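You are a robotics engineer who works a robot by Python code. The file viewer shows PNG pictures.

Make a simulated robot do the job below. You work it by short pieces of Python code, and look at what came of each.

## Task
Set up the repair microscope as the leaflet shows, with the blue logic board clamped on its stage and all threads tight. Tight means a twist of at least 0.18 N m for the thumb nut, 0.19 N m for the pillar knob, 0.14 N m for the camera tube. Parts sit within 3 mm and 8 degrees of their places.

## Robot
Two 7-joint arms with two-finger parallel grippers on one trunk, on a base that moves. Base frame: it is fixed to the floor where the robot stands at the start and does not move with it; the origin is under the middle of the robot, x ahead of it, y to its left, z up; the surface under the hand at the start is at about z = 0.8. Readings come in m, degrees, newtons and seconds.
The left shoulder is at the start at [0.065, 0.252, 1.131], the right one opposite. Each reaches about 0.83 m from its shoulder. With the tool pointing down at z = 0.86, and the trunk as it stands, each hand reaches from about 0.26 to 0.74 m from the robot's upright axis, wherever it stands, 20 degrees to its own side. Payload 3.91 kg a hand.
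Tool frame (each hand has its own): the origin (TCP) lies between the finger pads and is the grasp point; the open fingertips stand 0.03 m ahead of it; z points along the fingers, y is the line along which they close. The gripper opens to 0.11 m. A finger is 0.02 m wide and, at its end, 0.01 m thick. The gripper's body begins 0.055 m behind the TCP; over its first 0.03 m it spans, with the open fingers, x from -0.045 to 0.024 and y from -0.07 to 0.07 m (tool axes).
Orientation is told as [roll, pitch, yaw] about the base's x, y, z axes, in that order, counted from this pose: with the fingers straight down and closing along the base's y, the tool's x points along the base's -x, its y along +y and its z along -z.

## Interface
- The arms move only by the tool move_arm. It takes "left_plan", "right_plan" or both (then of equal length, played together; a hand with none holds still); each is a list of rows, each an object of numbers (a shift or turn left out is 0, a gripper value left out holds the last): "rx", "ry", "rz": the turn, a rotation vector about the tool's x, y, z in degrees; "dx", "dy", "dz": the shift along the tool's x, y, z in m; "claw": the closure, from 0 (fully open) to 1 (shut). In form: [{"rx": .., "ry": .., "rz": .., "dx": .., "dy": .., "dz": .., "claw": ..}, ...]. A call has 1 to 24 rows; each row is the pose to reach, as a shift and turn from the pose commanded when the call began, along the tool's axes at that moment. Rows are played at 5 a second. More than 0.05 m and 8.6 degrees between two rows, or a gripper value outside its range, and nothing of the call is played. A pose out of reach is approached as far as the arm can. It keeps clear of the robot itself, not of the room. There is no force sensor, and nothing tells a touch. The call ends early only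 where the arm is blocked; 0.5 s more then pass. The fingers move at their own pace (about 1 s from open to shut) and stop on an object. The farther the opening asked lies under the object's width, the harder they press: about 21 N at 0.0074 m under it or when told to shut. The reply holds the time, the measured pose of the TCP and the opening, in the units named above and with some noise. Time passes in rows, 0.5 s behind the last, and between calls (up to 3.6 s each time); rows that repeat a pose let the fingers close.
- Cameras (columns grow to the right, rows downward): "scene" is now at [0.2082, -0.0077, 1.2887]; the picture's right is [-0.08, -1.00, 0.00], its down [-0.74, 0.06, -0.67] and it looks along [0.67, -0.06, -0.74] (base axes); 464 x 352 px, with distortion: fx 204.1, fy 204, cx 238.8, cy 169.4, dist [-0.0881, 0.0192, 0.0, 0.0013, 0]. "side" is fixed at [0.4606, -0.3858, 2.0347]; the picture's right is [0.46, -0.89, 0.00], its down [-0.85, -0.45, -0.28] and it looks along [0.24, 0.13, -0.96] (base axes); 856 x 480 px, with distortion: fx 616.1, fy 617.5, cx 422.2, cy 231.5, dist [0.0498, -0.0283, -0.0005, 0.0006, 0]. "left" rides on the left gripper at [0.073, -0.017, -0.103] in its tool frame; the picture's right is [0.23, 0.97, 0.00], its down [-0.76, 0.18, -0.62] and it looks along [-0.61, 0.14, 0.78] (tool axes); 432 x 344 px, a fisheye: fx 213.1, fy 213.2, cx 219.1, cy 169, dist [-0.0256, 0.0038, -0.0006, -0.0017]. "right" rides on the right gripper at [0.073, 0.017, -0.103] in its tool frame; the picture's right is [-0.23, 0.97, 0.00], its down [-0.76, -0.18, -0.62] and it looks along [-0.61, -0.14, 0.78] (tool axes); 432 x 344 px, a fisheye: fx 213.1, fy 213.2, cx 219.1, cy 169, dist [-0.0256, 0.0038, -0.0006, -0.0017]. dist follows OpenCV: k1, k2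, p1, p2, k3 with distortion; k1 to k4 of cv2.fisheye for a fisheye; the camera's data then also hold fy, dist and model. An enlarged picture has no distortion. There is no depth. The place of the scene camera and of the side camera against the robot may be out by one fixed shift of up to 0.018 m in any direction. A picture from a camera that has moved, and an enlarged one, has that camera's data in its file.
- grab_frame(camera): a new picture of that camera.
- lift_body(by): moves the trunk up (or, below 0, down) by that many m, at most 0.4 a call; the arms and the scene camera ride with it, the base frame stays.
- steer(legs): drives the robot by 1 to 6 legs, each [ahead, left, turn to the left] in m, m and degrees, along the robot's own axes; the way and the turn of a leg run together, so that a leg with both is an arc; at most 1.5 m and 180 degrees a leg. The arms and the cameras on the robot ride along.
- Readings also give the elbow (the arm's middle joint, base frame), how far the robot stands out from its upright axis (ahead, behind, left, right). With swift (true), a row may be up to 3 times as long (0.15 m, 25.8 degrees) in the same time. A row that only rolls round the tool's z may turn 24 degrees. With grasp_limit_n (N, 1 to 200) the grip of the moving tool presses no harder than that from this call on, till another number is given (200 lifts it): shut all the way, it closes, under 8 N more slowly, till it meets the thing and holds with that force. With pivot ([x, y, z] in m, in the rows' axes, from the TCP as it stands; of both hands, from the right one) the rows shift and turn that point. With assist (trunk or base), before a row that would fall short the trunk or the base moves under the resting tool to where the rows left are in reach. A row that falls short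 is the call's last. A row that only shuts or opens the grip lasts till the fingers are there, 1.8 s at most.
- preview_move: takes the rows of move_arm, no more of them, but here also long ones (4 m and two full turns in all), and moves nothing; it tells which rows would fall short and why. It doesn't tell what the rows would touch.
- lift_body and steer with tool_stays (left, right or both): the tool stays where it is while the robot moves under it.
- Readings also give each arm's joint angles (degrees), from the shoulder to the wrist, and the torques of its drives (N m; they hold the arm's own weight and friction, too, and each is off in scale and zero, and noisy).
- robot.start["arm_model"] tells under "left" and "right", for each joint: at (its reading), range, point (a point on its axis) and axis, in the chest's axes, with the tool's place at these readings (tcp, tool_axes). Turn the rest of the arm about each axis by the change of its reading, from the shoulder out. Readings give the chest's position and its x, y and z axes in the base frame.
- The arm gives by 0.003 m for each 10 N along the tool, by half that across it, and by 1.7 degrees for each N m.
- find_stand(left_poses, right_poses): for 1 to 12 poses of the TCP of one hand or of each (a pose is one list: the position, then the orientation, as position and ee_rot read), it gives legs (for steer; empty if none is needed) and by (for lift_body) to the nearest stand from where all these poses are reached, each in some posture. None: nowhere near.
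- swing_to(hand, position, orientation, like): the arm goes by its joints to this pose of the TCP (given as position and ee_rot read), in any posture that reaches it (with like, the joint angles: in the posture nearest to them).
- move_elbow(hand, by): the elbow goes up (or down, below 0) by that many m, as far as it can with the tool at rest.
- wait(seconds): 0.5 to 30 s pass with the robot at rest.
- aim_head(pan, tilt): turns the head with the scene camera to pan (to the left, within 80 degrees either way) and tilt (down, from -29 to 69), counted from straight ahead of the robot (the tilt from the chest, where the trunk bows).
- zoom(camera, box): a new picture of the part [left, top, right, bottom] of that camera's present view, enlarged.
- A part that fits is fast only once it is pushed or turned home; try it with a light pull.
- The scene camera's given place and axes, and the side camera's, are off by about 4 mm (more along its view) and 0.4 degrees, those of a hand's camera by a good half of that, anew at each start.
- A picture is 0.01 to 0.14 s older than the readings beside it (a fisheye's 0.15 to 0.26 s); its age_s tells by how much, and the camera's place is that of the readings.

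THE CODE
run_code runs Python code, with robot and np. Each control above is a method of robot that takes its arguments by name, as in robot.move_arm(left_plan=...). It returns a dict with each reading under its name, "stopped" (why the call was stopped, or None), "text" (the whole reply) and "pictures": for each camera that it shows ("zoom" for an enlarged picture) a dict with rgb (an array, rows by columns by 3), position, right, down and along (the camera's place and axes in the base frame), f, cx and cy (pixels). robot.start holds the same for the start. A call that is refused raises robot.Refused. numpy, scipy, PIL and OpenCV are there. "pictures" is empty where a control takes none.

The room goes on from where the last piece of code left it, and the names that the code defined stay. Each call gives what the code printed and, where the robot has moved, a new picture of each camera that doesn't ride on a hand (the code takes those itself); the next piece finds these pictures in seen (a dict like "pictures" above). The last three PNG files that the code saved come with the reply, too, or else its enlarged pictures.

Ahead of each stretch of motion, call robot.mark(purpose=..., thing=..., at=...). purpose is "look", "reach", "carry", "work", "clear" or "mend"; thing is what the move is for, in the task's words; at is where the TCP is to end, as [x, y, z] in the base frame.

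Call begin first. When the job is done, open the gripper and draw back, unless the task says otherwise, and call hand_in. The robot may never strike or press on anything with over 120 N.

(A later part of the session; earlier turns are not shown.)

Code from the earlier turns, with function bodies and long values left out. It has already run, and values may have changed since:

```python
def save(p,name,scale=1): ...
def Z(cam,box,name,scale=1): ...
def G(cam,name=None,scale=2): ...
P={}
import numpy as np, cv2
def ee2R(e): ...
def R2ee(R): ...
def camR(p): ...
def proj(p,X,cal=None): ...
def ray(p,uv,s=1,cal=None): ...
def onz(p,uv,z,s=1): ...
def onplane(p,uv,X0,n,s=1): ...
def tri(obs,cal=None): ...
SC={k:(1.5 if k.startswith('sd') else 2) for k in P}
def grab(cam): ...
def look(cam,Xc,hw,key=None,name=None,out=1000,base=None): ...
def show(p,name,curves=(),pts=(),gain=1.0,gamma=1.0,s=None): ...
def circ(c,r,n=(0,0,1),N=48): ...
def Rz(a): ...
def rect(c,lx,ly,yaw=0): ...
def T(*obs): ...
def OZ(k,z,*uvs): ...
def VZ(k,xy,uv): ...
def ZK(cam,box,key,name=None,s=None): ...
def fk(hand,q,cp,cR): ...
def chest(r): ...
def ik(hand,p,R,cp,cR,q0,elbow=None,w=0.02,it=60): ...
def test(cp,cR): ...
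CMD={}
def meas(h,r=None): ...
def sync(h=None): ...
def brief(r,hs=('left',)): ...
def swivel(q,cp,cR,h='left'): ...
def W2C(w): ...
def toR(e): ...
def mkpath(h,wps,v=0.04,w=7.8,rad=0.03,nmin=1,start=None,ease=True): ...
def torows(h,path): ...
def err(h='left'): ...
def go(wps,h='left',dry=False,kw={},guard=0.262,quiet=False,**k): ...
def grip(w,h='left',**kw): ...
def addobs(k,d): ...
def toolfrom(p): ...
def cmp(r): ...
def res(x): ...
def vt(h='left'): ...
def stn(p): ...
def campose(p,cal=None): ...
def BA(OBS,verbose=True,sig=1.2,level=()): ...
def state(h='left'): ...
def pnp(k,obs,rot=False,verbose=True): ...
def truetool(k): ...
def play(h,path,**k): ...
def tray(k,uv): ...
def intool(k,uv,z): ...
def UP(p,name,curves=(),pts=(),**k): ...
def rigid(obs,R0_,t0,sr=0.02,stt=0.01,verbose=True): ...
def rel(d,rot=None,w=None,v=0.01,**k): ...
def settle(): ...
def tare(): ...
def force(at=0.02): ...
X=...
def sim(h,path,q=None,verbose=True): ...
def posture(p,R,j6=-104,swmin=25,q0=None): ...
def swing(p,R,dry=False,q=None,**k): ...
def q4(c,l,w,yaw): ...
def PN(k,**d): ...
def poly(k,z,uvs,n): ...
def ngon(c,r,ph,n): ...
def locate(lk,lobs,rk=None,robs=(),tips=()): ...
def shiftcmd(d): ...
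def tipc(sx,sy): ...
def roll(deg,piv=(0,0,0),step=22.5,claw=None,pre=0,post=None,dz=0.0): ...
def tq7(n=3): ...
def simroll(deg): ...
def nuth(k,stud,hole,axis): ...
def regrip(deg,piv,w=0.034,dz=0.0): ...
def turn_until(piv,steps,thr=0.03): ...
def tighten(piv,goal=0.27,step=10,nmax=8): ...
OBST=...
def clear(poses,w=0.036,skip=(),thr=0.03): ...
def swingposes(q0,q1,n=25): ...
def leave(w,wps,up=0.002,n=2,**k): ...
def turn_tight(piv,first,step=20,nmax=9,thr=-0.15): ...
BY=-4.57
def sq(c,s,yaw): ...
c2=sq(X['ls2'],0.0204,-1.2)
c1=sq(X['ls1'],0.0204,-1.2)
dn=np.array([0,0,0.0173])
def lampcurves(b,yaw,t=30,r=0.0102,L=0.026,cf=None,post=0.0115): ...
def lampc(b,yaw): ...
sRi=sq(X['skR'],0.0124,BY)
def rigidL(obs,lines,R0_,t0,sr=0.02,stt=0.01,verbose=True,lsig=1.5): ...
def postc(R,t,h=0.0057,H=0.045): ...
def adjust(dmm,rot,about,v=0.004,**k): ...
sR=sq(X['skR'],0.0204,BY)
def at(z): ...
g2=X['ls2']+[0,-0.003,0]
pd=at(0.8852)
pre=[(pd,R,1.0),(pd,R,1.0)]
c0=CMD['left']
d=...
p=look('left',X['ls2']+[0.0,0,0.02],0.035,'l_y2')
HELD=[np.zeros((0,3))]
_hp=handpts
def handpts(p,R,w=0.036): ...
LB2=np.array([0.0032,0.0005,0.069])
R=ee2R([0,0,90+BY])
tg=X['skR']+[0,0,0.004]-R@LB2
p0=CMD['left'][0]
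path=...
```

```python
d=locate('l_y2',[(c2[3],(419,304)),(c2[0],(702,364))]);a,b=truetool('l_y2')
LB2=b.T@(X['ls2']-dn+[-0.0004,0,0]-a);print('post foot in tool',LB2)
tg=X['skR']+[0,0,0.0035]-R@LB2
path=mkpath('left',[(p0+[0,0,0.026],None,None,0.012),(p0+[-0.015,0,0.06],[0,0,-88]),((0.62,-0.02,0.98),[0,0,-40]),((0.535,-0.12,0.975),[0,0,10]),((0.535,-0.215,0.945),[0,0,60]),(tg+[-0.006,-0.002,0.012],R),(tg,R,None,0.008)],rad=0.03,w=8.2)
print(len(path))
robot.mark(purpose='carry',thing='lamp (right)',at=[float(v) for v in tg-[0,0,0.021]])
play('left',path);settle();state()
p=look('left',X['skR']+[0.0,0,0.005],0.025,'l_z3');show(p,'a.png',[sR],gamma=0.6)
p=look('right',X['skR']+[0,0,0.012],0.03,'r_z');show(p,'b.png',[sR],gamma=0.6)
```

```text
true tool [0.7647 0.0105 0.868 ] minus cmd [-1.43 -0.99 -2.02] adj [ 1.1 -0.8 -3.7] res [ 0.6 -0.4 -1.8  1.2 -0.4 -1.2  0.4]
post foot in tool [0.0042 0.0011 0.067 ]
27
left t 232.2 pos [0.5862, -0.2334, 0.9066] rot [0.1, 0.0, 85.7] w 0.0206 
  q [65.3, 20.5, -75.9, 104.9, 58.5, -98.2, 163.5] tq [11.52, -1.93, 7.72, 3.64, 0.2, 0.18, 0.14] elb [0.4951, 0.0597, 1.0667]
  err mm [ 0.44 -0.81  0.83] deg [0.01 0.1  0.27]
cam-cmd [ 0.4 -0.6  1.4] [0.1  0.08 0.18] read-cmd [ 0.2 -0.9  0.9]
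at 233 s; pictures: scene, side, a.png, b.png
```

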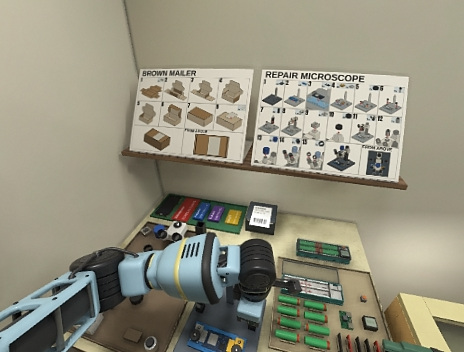

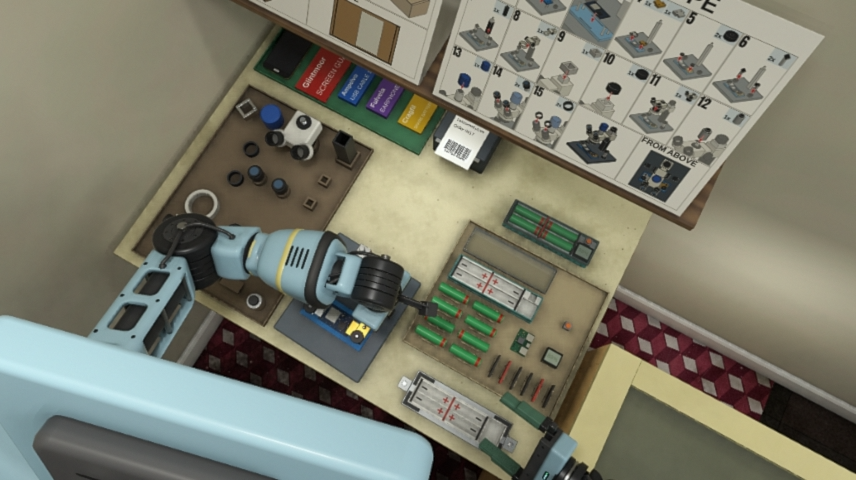

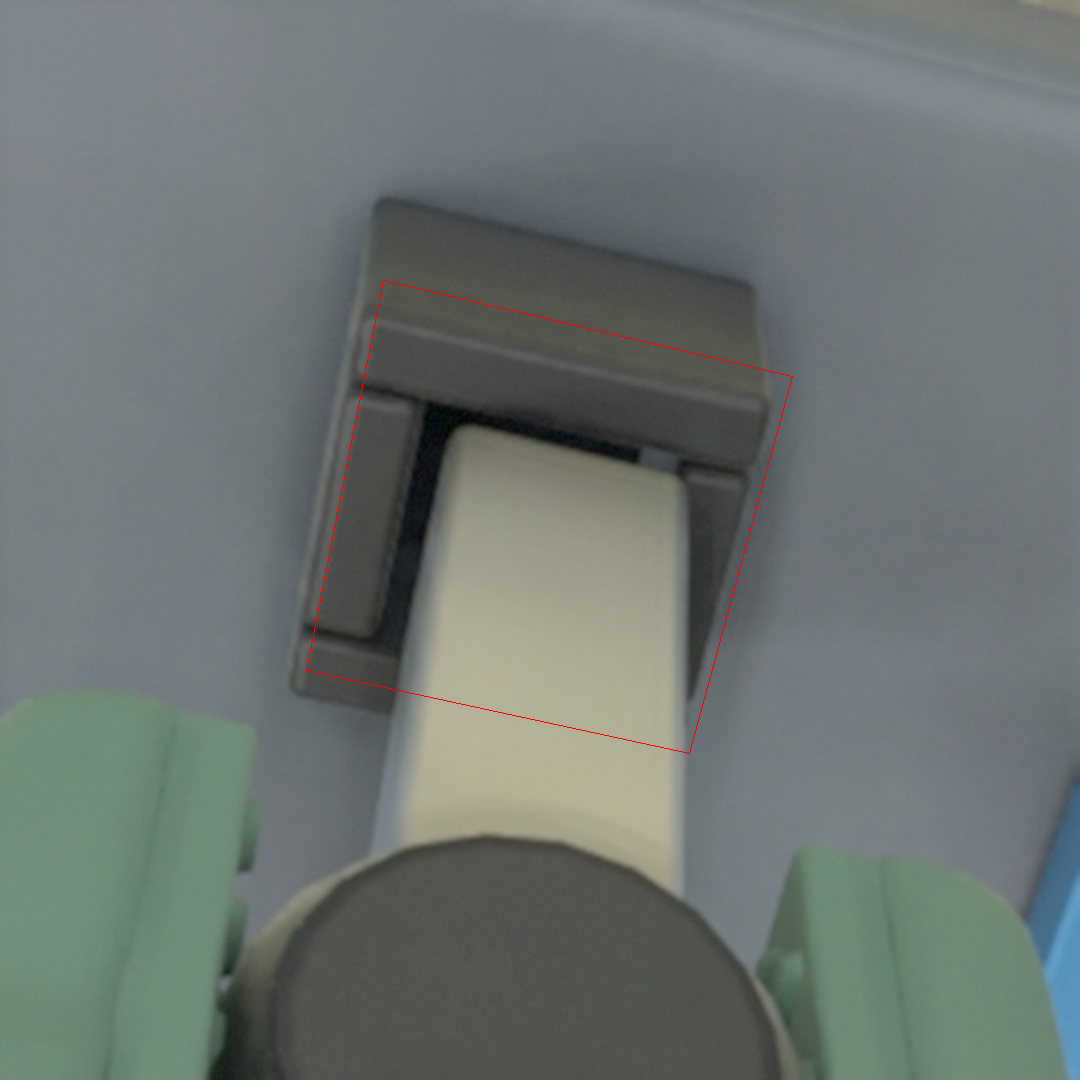

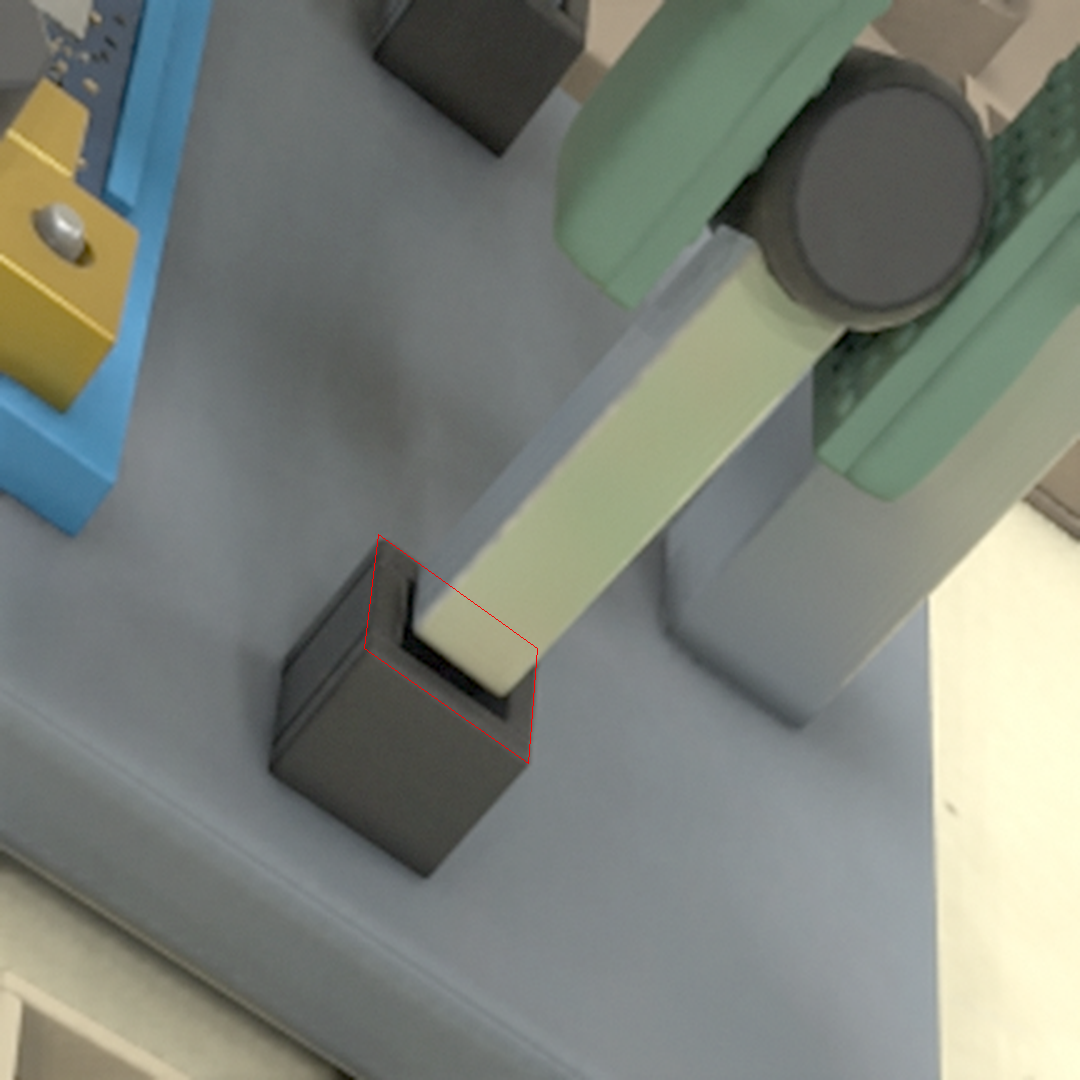

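```python
pnp('l_z3',[(sR[1],(362,313)),(sR[2],(770,403)),(sR[0],(289,697)),(sR[1]-dn,(375,195)),(sR[2]-dn,(755,283))])
pnp('r_z',[(sR[2],(366,649)),(sR[3],(382,535)),(sR[0],(538,652)),(sR[1],(528,763)),(sR[2]-dn,(269,770)),(sR[1]-dn,(427,879))])
h=0.0056
Rl,tl=rigidL([],[('l_z3',(-h,-h,0),(h,-h,0),(475,424)),('l_z3',(-h,-h,0),(h,-h,0),(670,472)),('l_z3',(h,-h,0),(h,-h,.04),(441,480)),('l_z3',(h,-h,0),(h,-h,.04),(390,835)),('l_z3',(-h,-h,0),(-h,-h,.04),(690,520)),('l_z3',(-h,-h,0),(-h,-h,.04),(685,880)),
 ('r_z',(-h,-h,0),(h,-h,0),(428,646)),('r_z',(-h,-h,0),(h,-h,0),(492,693)),('r_z',(h,-h,0),(h,-h,.04),(520,684)),('r_z',(h,-h,0),(h,-h,.04),(843,335)),('r_z',(-h,-h,0),(-h,-h,.04),(425,613)),('r_z',(-h,-h,0),(-h,-h,.04),(745,260)),('r_z',(-h,h,0),(-h,h,.04),(425,556)),('r_z',(-h,h,0),(-h,h,.04),(600,357))],Rz(BY),X['skR']+[0,0,0.003])
show(P['l_z3'],'a.png',[sR,(sRi,'lime')]+postc(Rl,tl),gamma=0.6)
```

```text
pnp l_z3 [-0.81 -1.52 -0.36] [ 0.03  0.05 -0.07] res [-0.1 -3.3  0.2  1.1 -1.7 -0.7  1.4  0.8  0.2  2.3]
pnp r_z [-1.06 -2.26  1.15] [-0.   -0.01  0.02] res [ 1.1 -0.1 -1.1  1.   0.5 -2.6  1.6  0.4 -2.1  0.8 -0.   0.5]
shift [-1.22 -0.97 -0.8 ] turn [1.23 1.88 1.49] res [ 2.7 -3.5  9.2  5.7 -6.9 -4.4  0.4  0.1  5.6  1.8 -4.5 -4.  -3.1 -4.9]
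at 233 s; pictures: a.png
```

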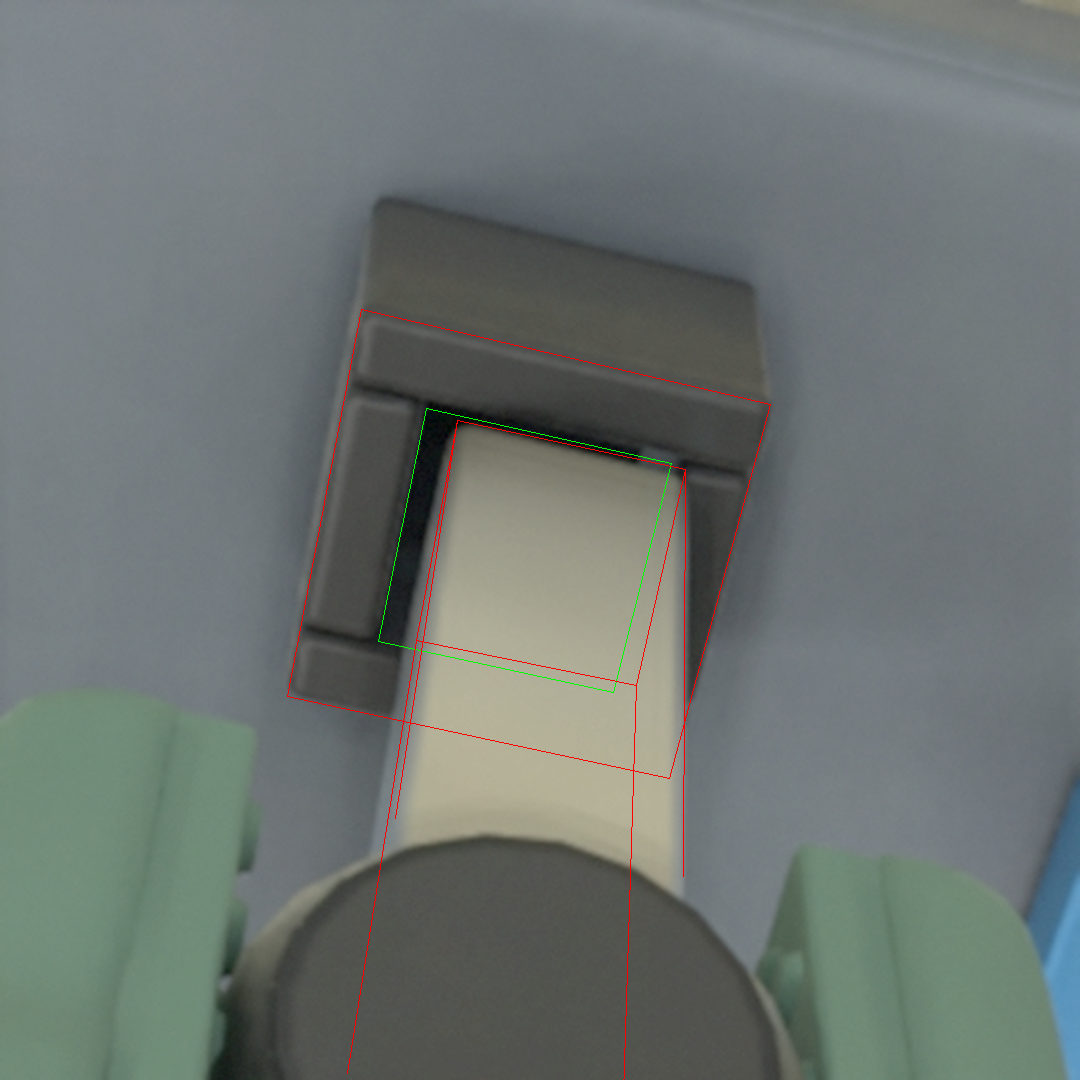

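```python
adjust([1.2,0.8,-0.6],[-0.7,-1.4,-0.5],LB2);settle();tare()
p=look('left',X['skR']+[0.0,0,0.005],0.02,'l_z4');show(p,'a.png',gamma=0.6)
p=look('right',X['skR']+[0,0,0.005],0.02,'r_z2');show(p,'b.png',gamma=0.6)
```

```text
left t 233.3 pos [0.5864, -0.2314, 0.9074] rot [-1.2, 0.7, 85.1] w 0.0206 
  q [65.0, 21.4, -76.0, 106.2, 57.5, -97.3, 163.3] tq [11.24, -0.76, 7.46, 3.51, 0.29, 0.32, 0.1] elb [0.4947, 0.0667, 1.0701]
  err mm [ 1.04 -0.42  2.27] deg [-0.1   0.26  0.17]
at 234 s; pictures: scene, side, a.png, b.png
```

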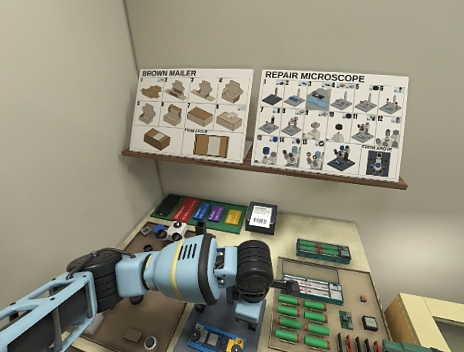

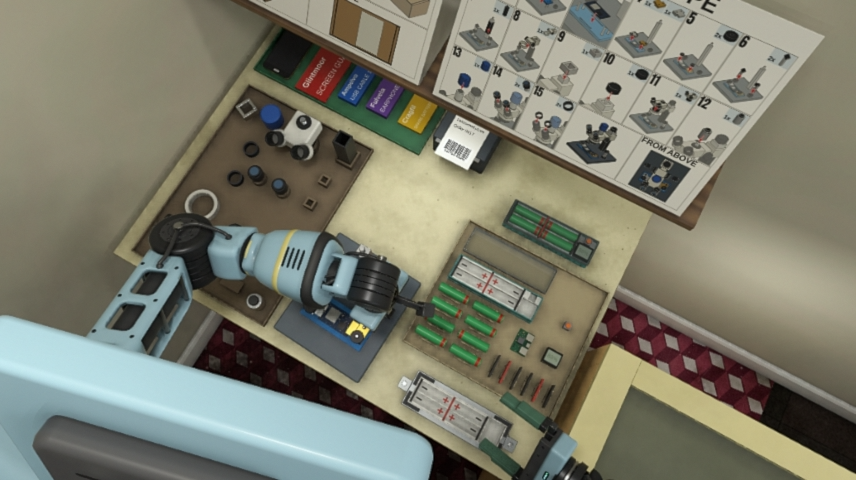

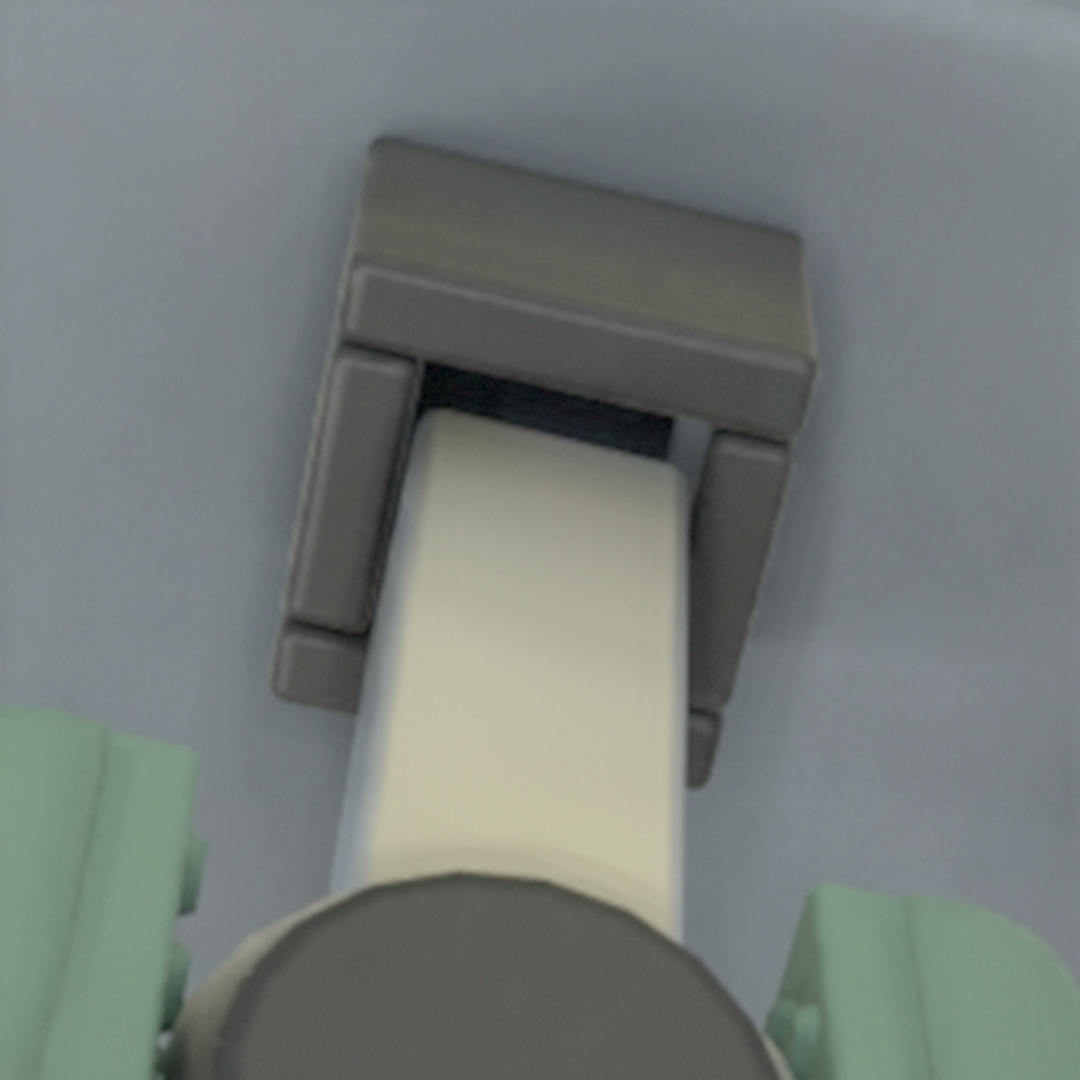

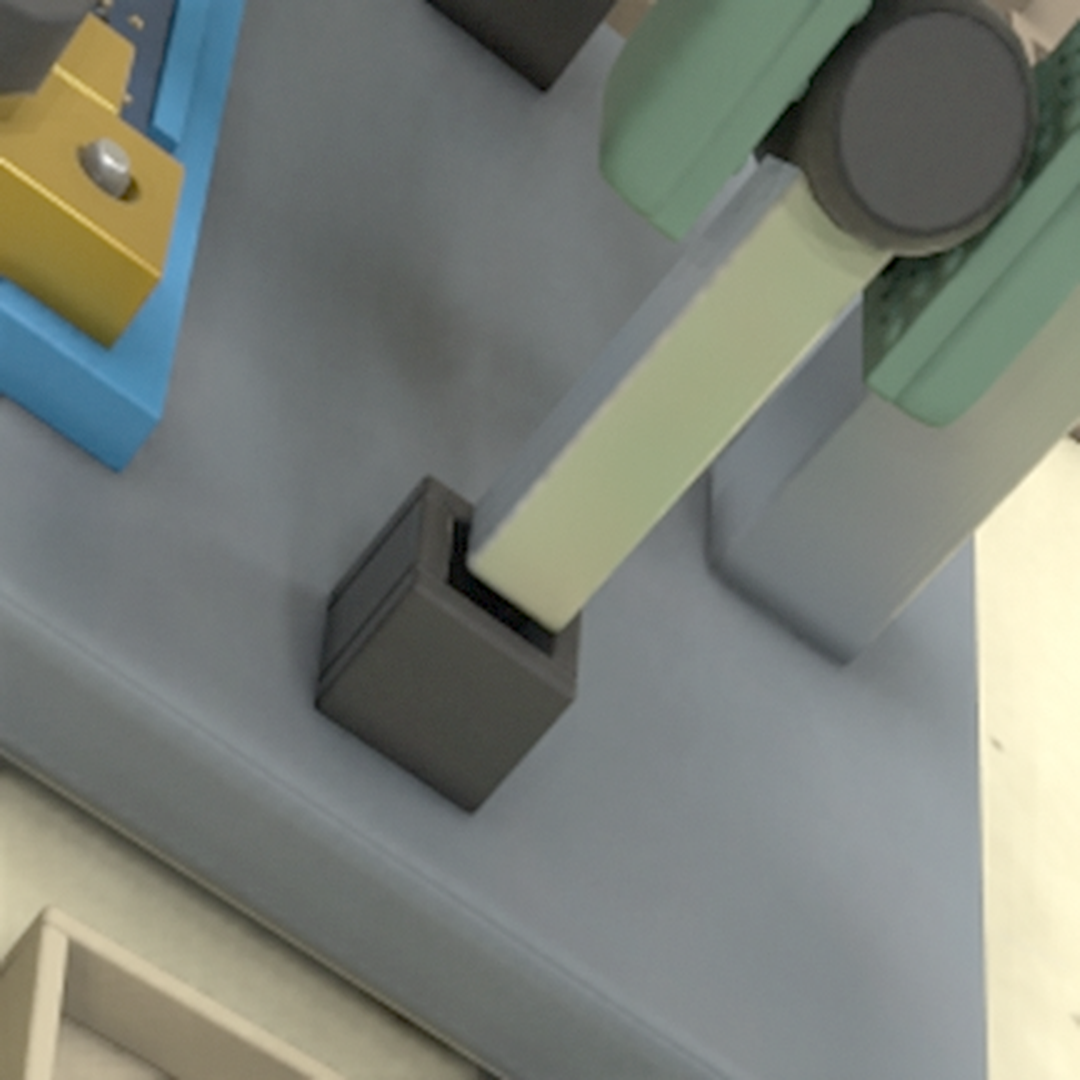

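```python
rel([-0.2,-0.2,-6.5],v=0.004,quiet=True);w=force()
if w[2]>-5:
    rel([0,0,-17],v=0.005);w=force()
p=look('right',X['skR']+[0,0,0.012],0.03,'r_z3');show(p,'b.png',lampc(X['skR']-dn,BY+180)[:2],gamma=0.6)
```

```text
hand pushes with F [  1.2  -2.2 -13.8] M [-0.05 -0.05 -0.03] dtq [-4.69  0.77 -3.31 -2.09 -0.13  0.51 -0.03]
at 235 s; pictures: scene, side, b.png
```

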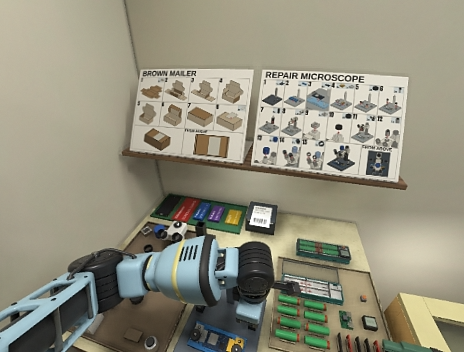

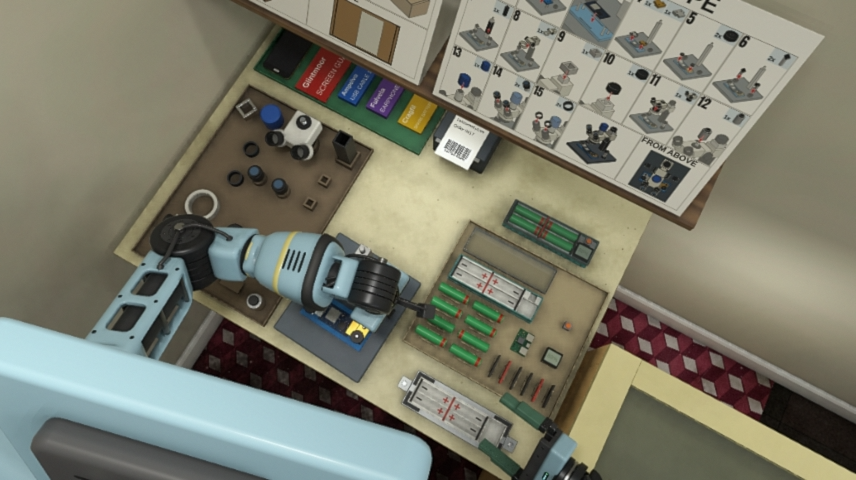

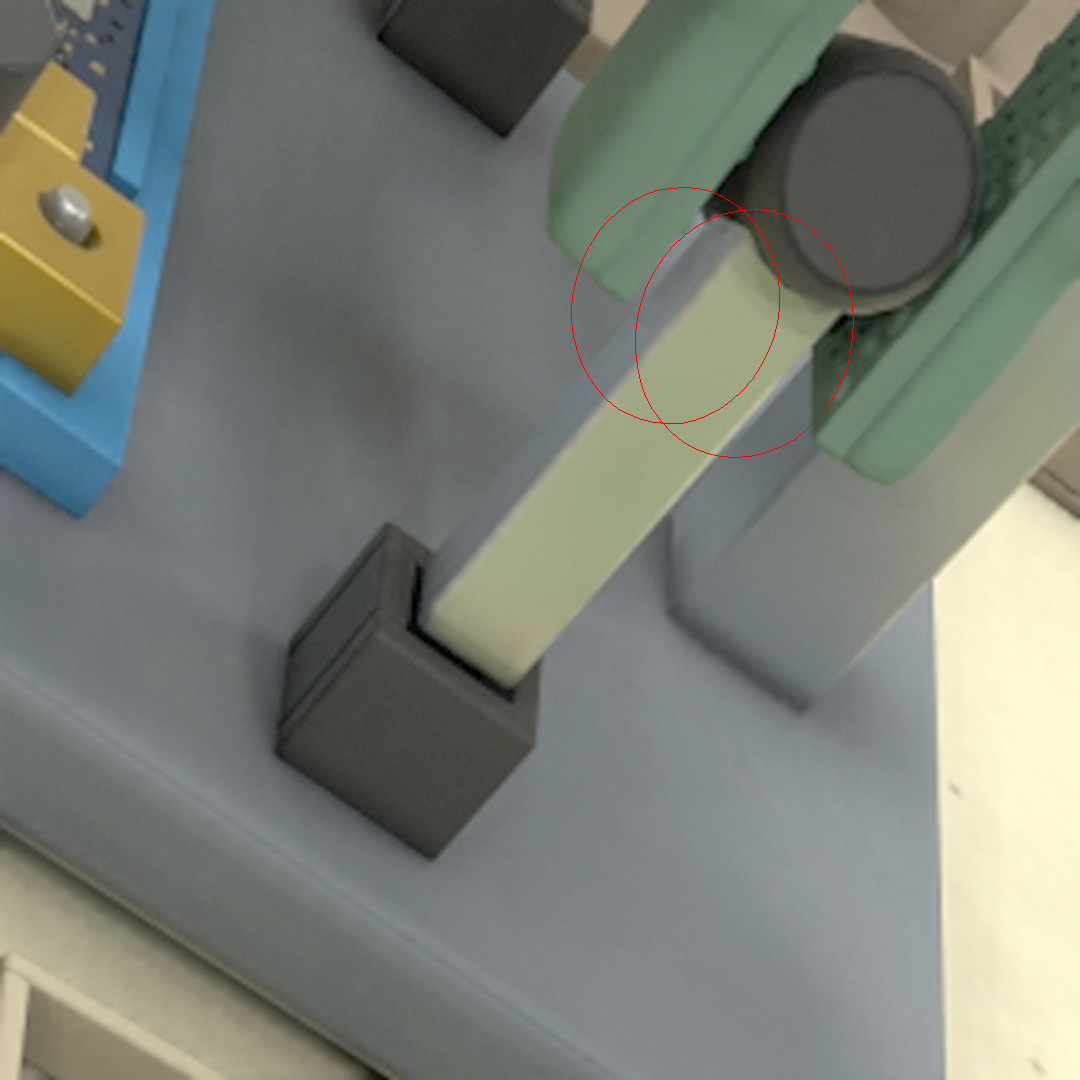

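```python
p=look('left',X['skR']+[0.0,0,0.005],0.02,'l_z5');show(p,'a.png',gamma=0.6)
```

```text
at 235 s; pictures: a.png
```

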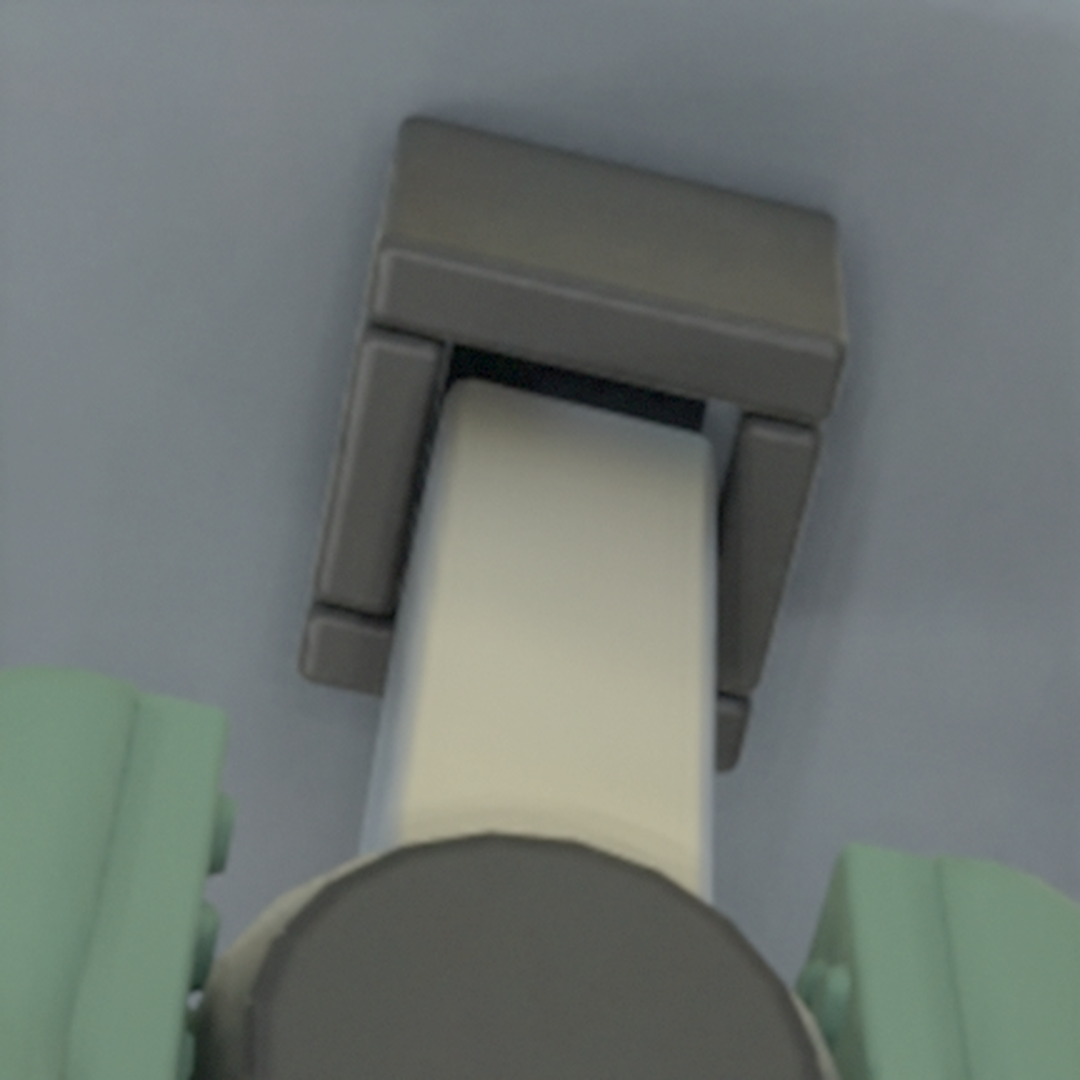

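```python
p0,R=CMD['left']
robot.mark(purpose='mend',thing='lamp (right)',at=[float(v) for v in p0-[0,0,0.015]])
play('left',[(p0+[0,0,0.004],R,1.0),(p0+[-0.0003,-0.0009,0.005],R,1.0),(p0+[-0.0003,-0.0009,0.003],R,1.0),(p0+[-0.0003,-0.0009,0.0],R,1.0)]);w=force()
if w[2]>-5:
    robot.mark(purpose='carry',thing='lamp (right)',at=[float(v) for v in p0-[0,0,0.015]])
    rel([0,0,-16],v=0.005);w=force()
p=look('right',X['skR']+[0,0,0.012],0.03,'r_z3');show(p,'b.png',lampc(X['skR']-dn,BY+180)[:2],gamma=0.6)
```

```text
left t 235.6 pos [0.5848, -0.2331, 0.9069] rot [-1.9, 0.3, 85.2] w 0.0206 
  q [64.7, 21.2, -76.3, 106.4, 56.3, -97.3, 163.7] tq [7.27, -1.43, 4.29, 2.0, 0.47, 0.47, 0.11] elb [0.4944, 0.0638, 1.0703]
  err mm [-0.06 -1.02  8.27] deg [ 0.24 -0.47  0.28]
  hand pushes with F [ -0.8  -2.4 -10.8] M [ 0.2  -0.06  0.01] dtq [-4.42 -0.28 -3.03 -1.38  0.2   0.21  0.  ]
at 236 s; pictures: scene, side, b.png
```

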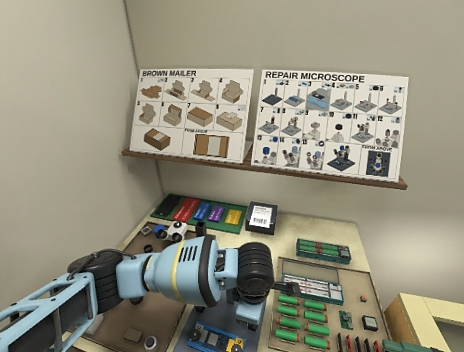

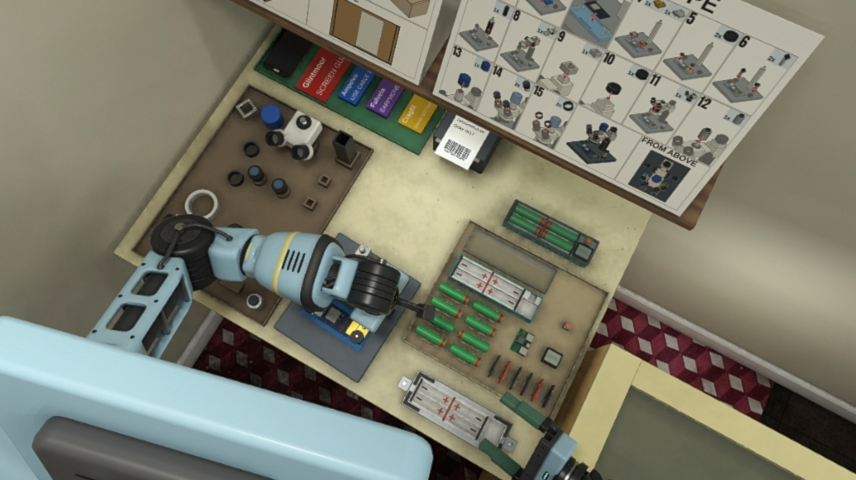

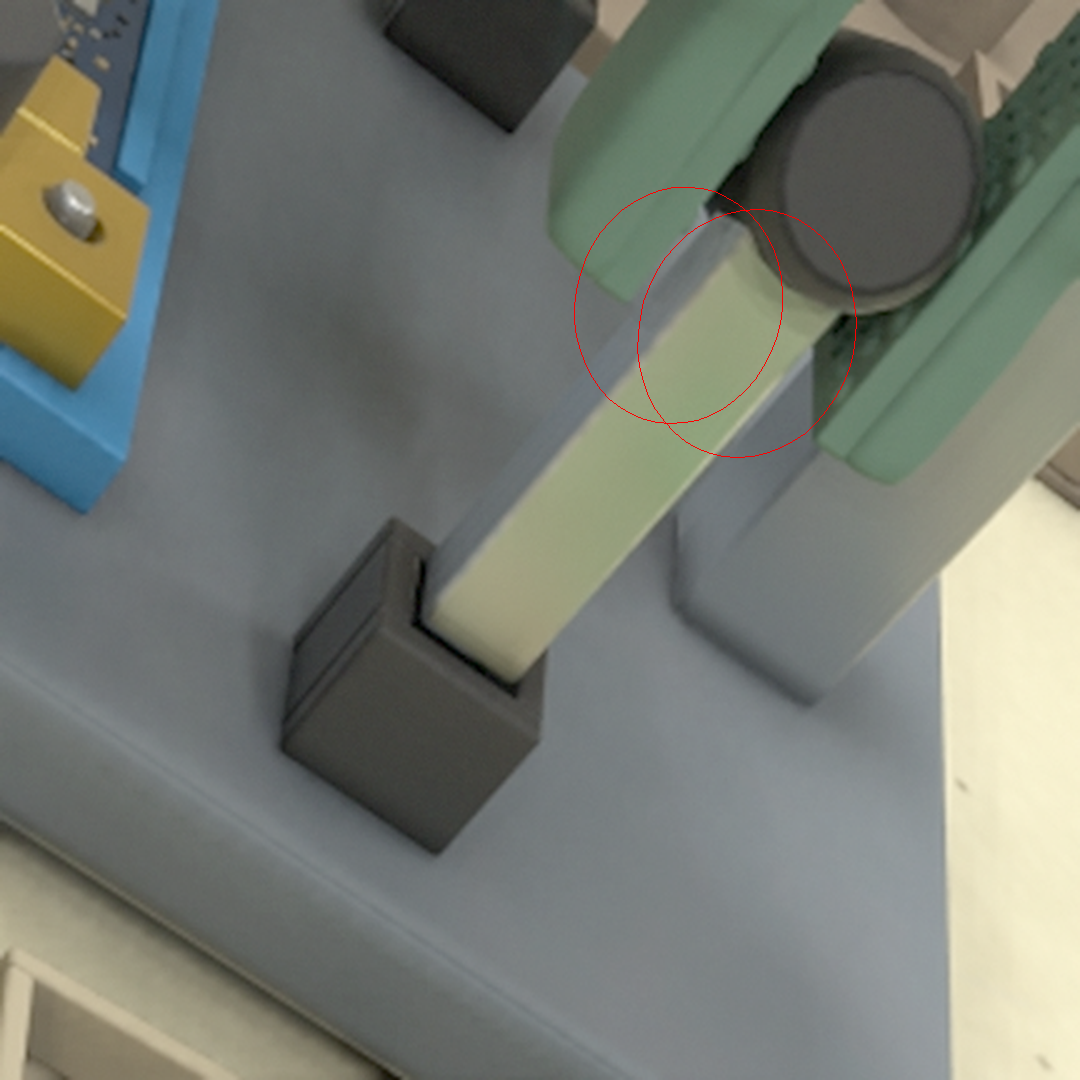

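```python
p=look('left',X['skR']+[0.0,0,0.005],0.02,'l_z6');show(p,'a.png',gamma=0.6)
show(P['l_z2'],'b.png',gamma=0.6)
```

```text
at 236 s; pictures: a.png, b.png
```

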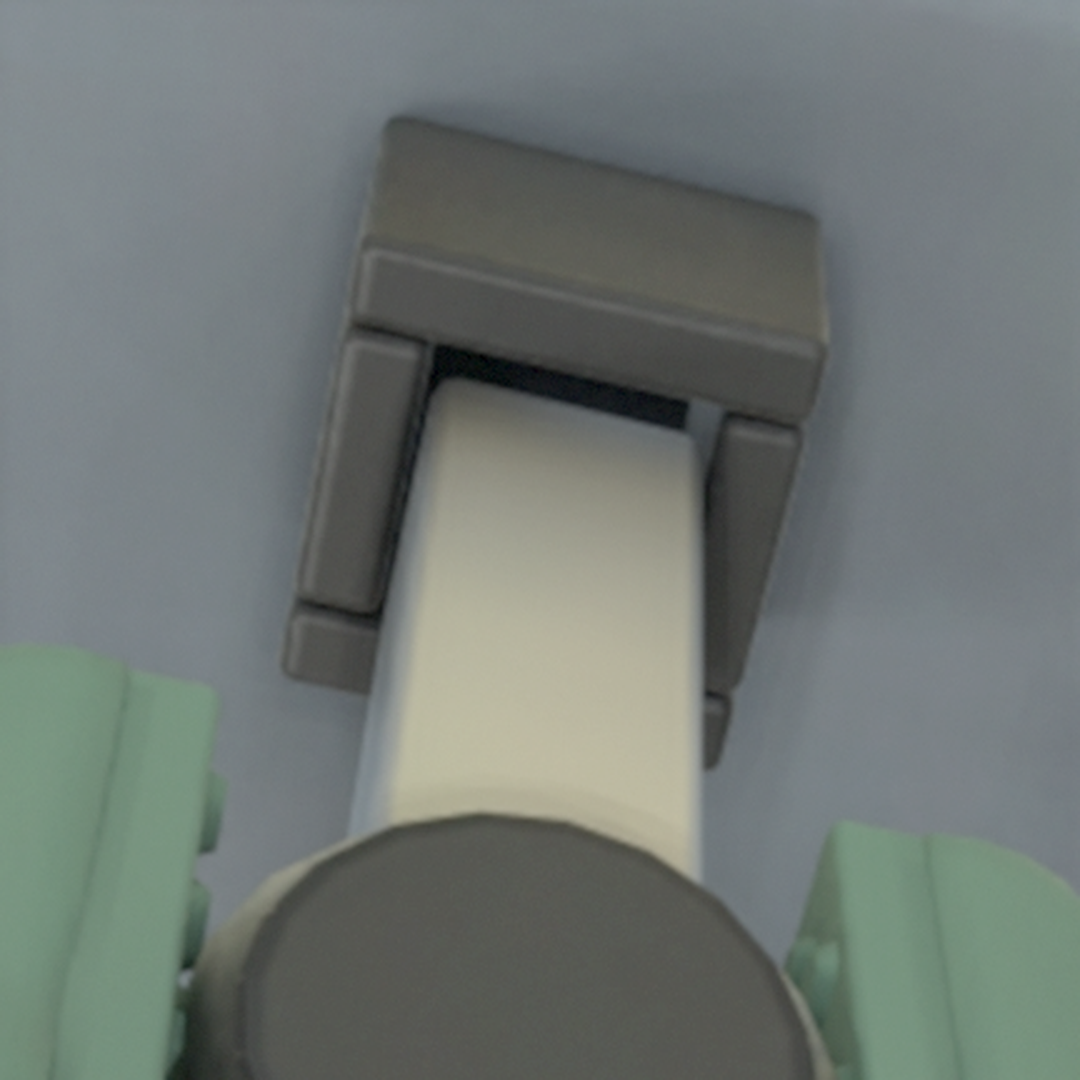

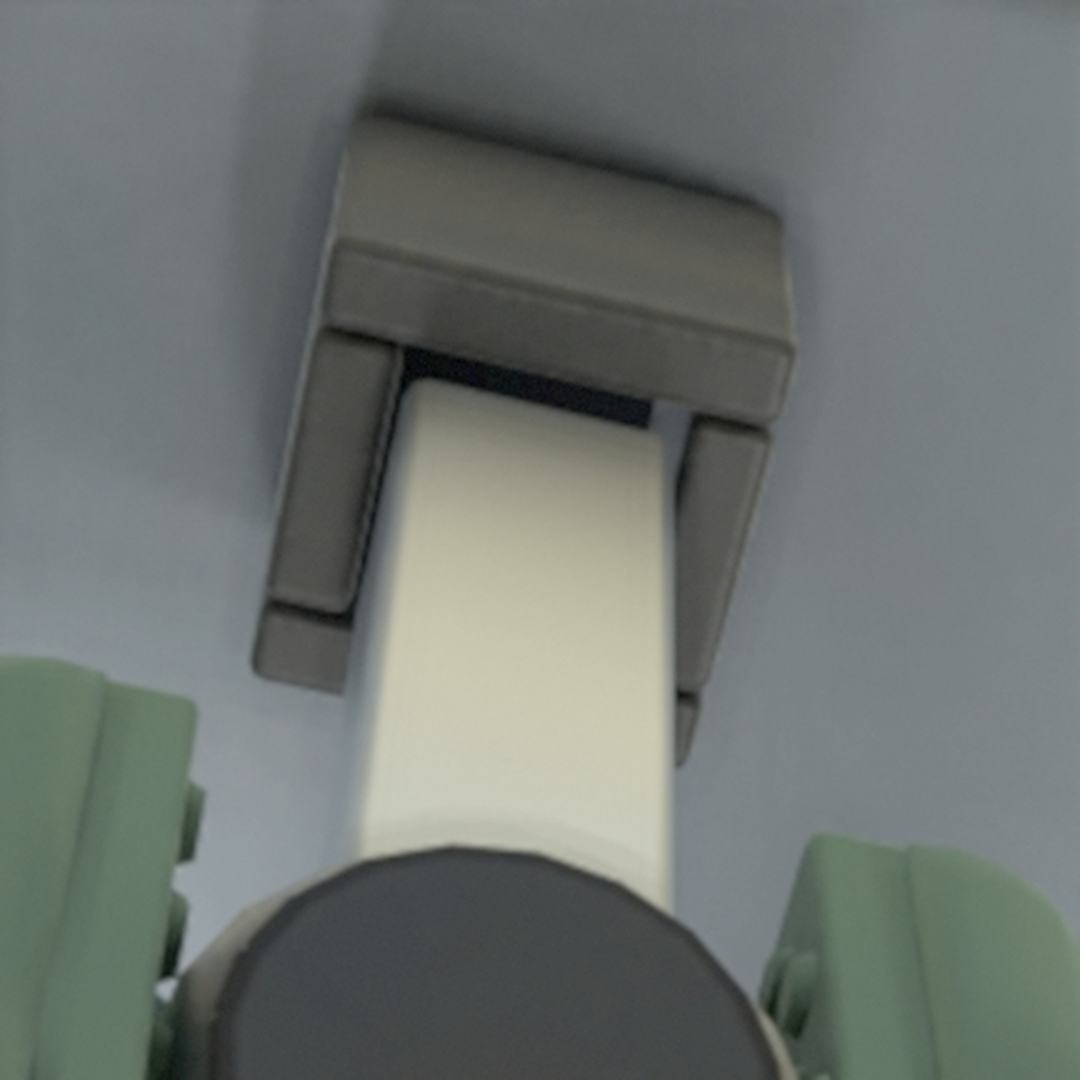

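```python
rel([0,0,7],v=0.004);settle();force()
p=look('left',X['skR']+[0.0,0,0.005],0.02,'l_z7');show(p,'a.png',gamma=0.6)
p=look('right',X['skR']+[0,0,0.005],0.02,'r_z4');show(p,'b.png',gamma=0.6)
```

```text
left t 236.5 pos [0.5844, -0.2334, 0.9077] rot [-1.5, 0.4, 85.0] w 0.0206 
  q [64.8, 21.4, -75.9, 106.7, 56.8, -97.6, 163.6] tq [12.04, -1.87, 7.49, 3.17, 0.3, 0.21, 0.11] elb [0.4914, 0.0658, 1.0663]
  err mm [-0.46 -1.32  2.07] deg [ 0.18 -0.06  0.08]
  hand pushes with F [-0.  -0.7  0.1] M [ 0.13 -0.02  0.01] dtq [-0.2  -0.55  0.14  0.04 -0.03  0.01  0.01]
at 237 s; pictures: scene, side, a.png, b.png
```

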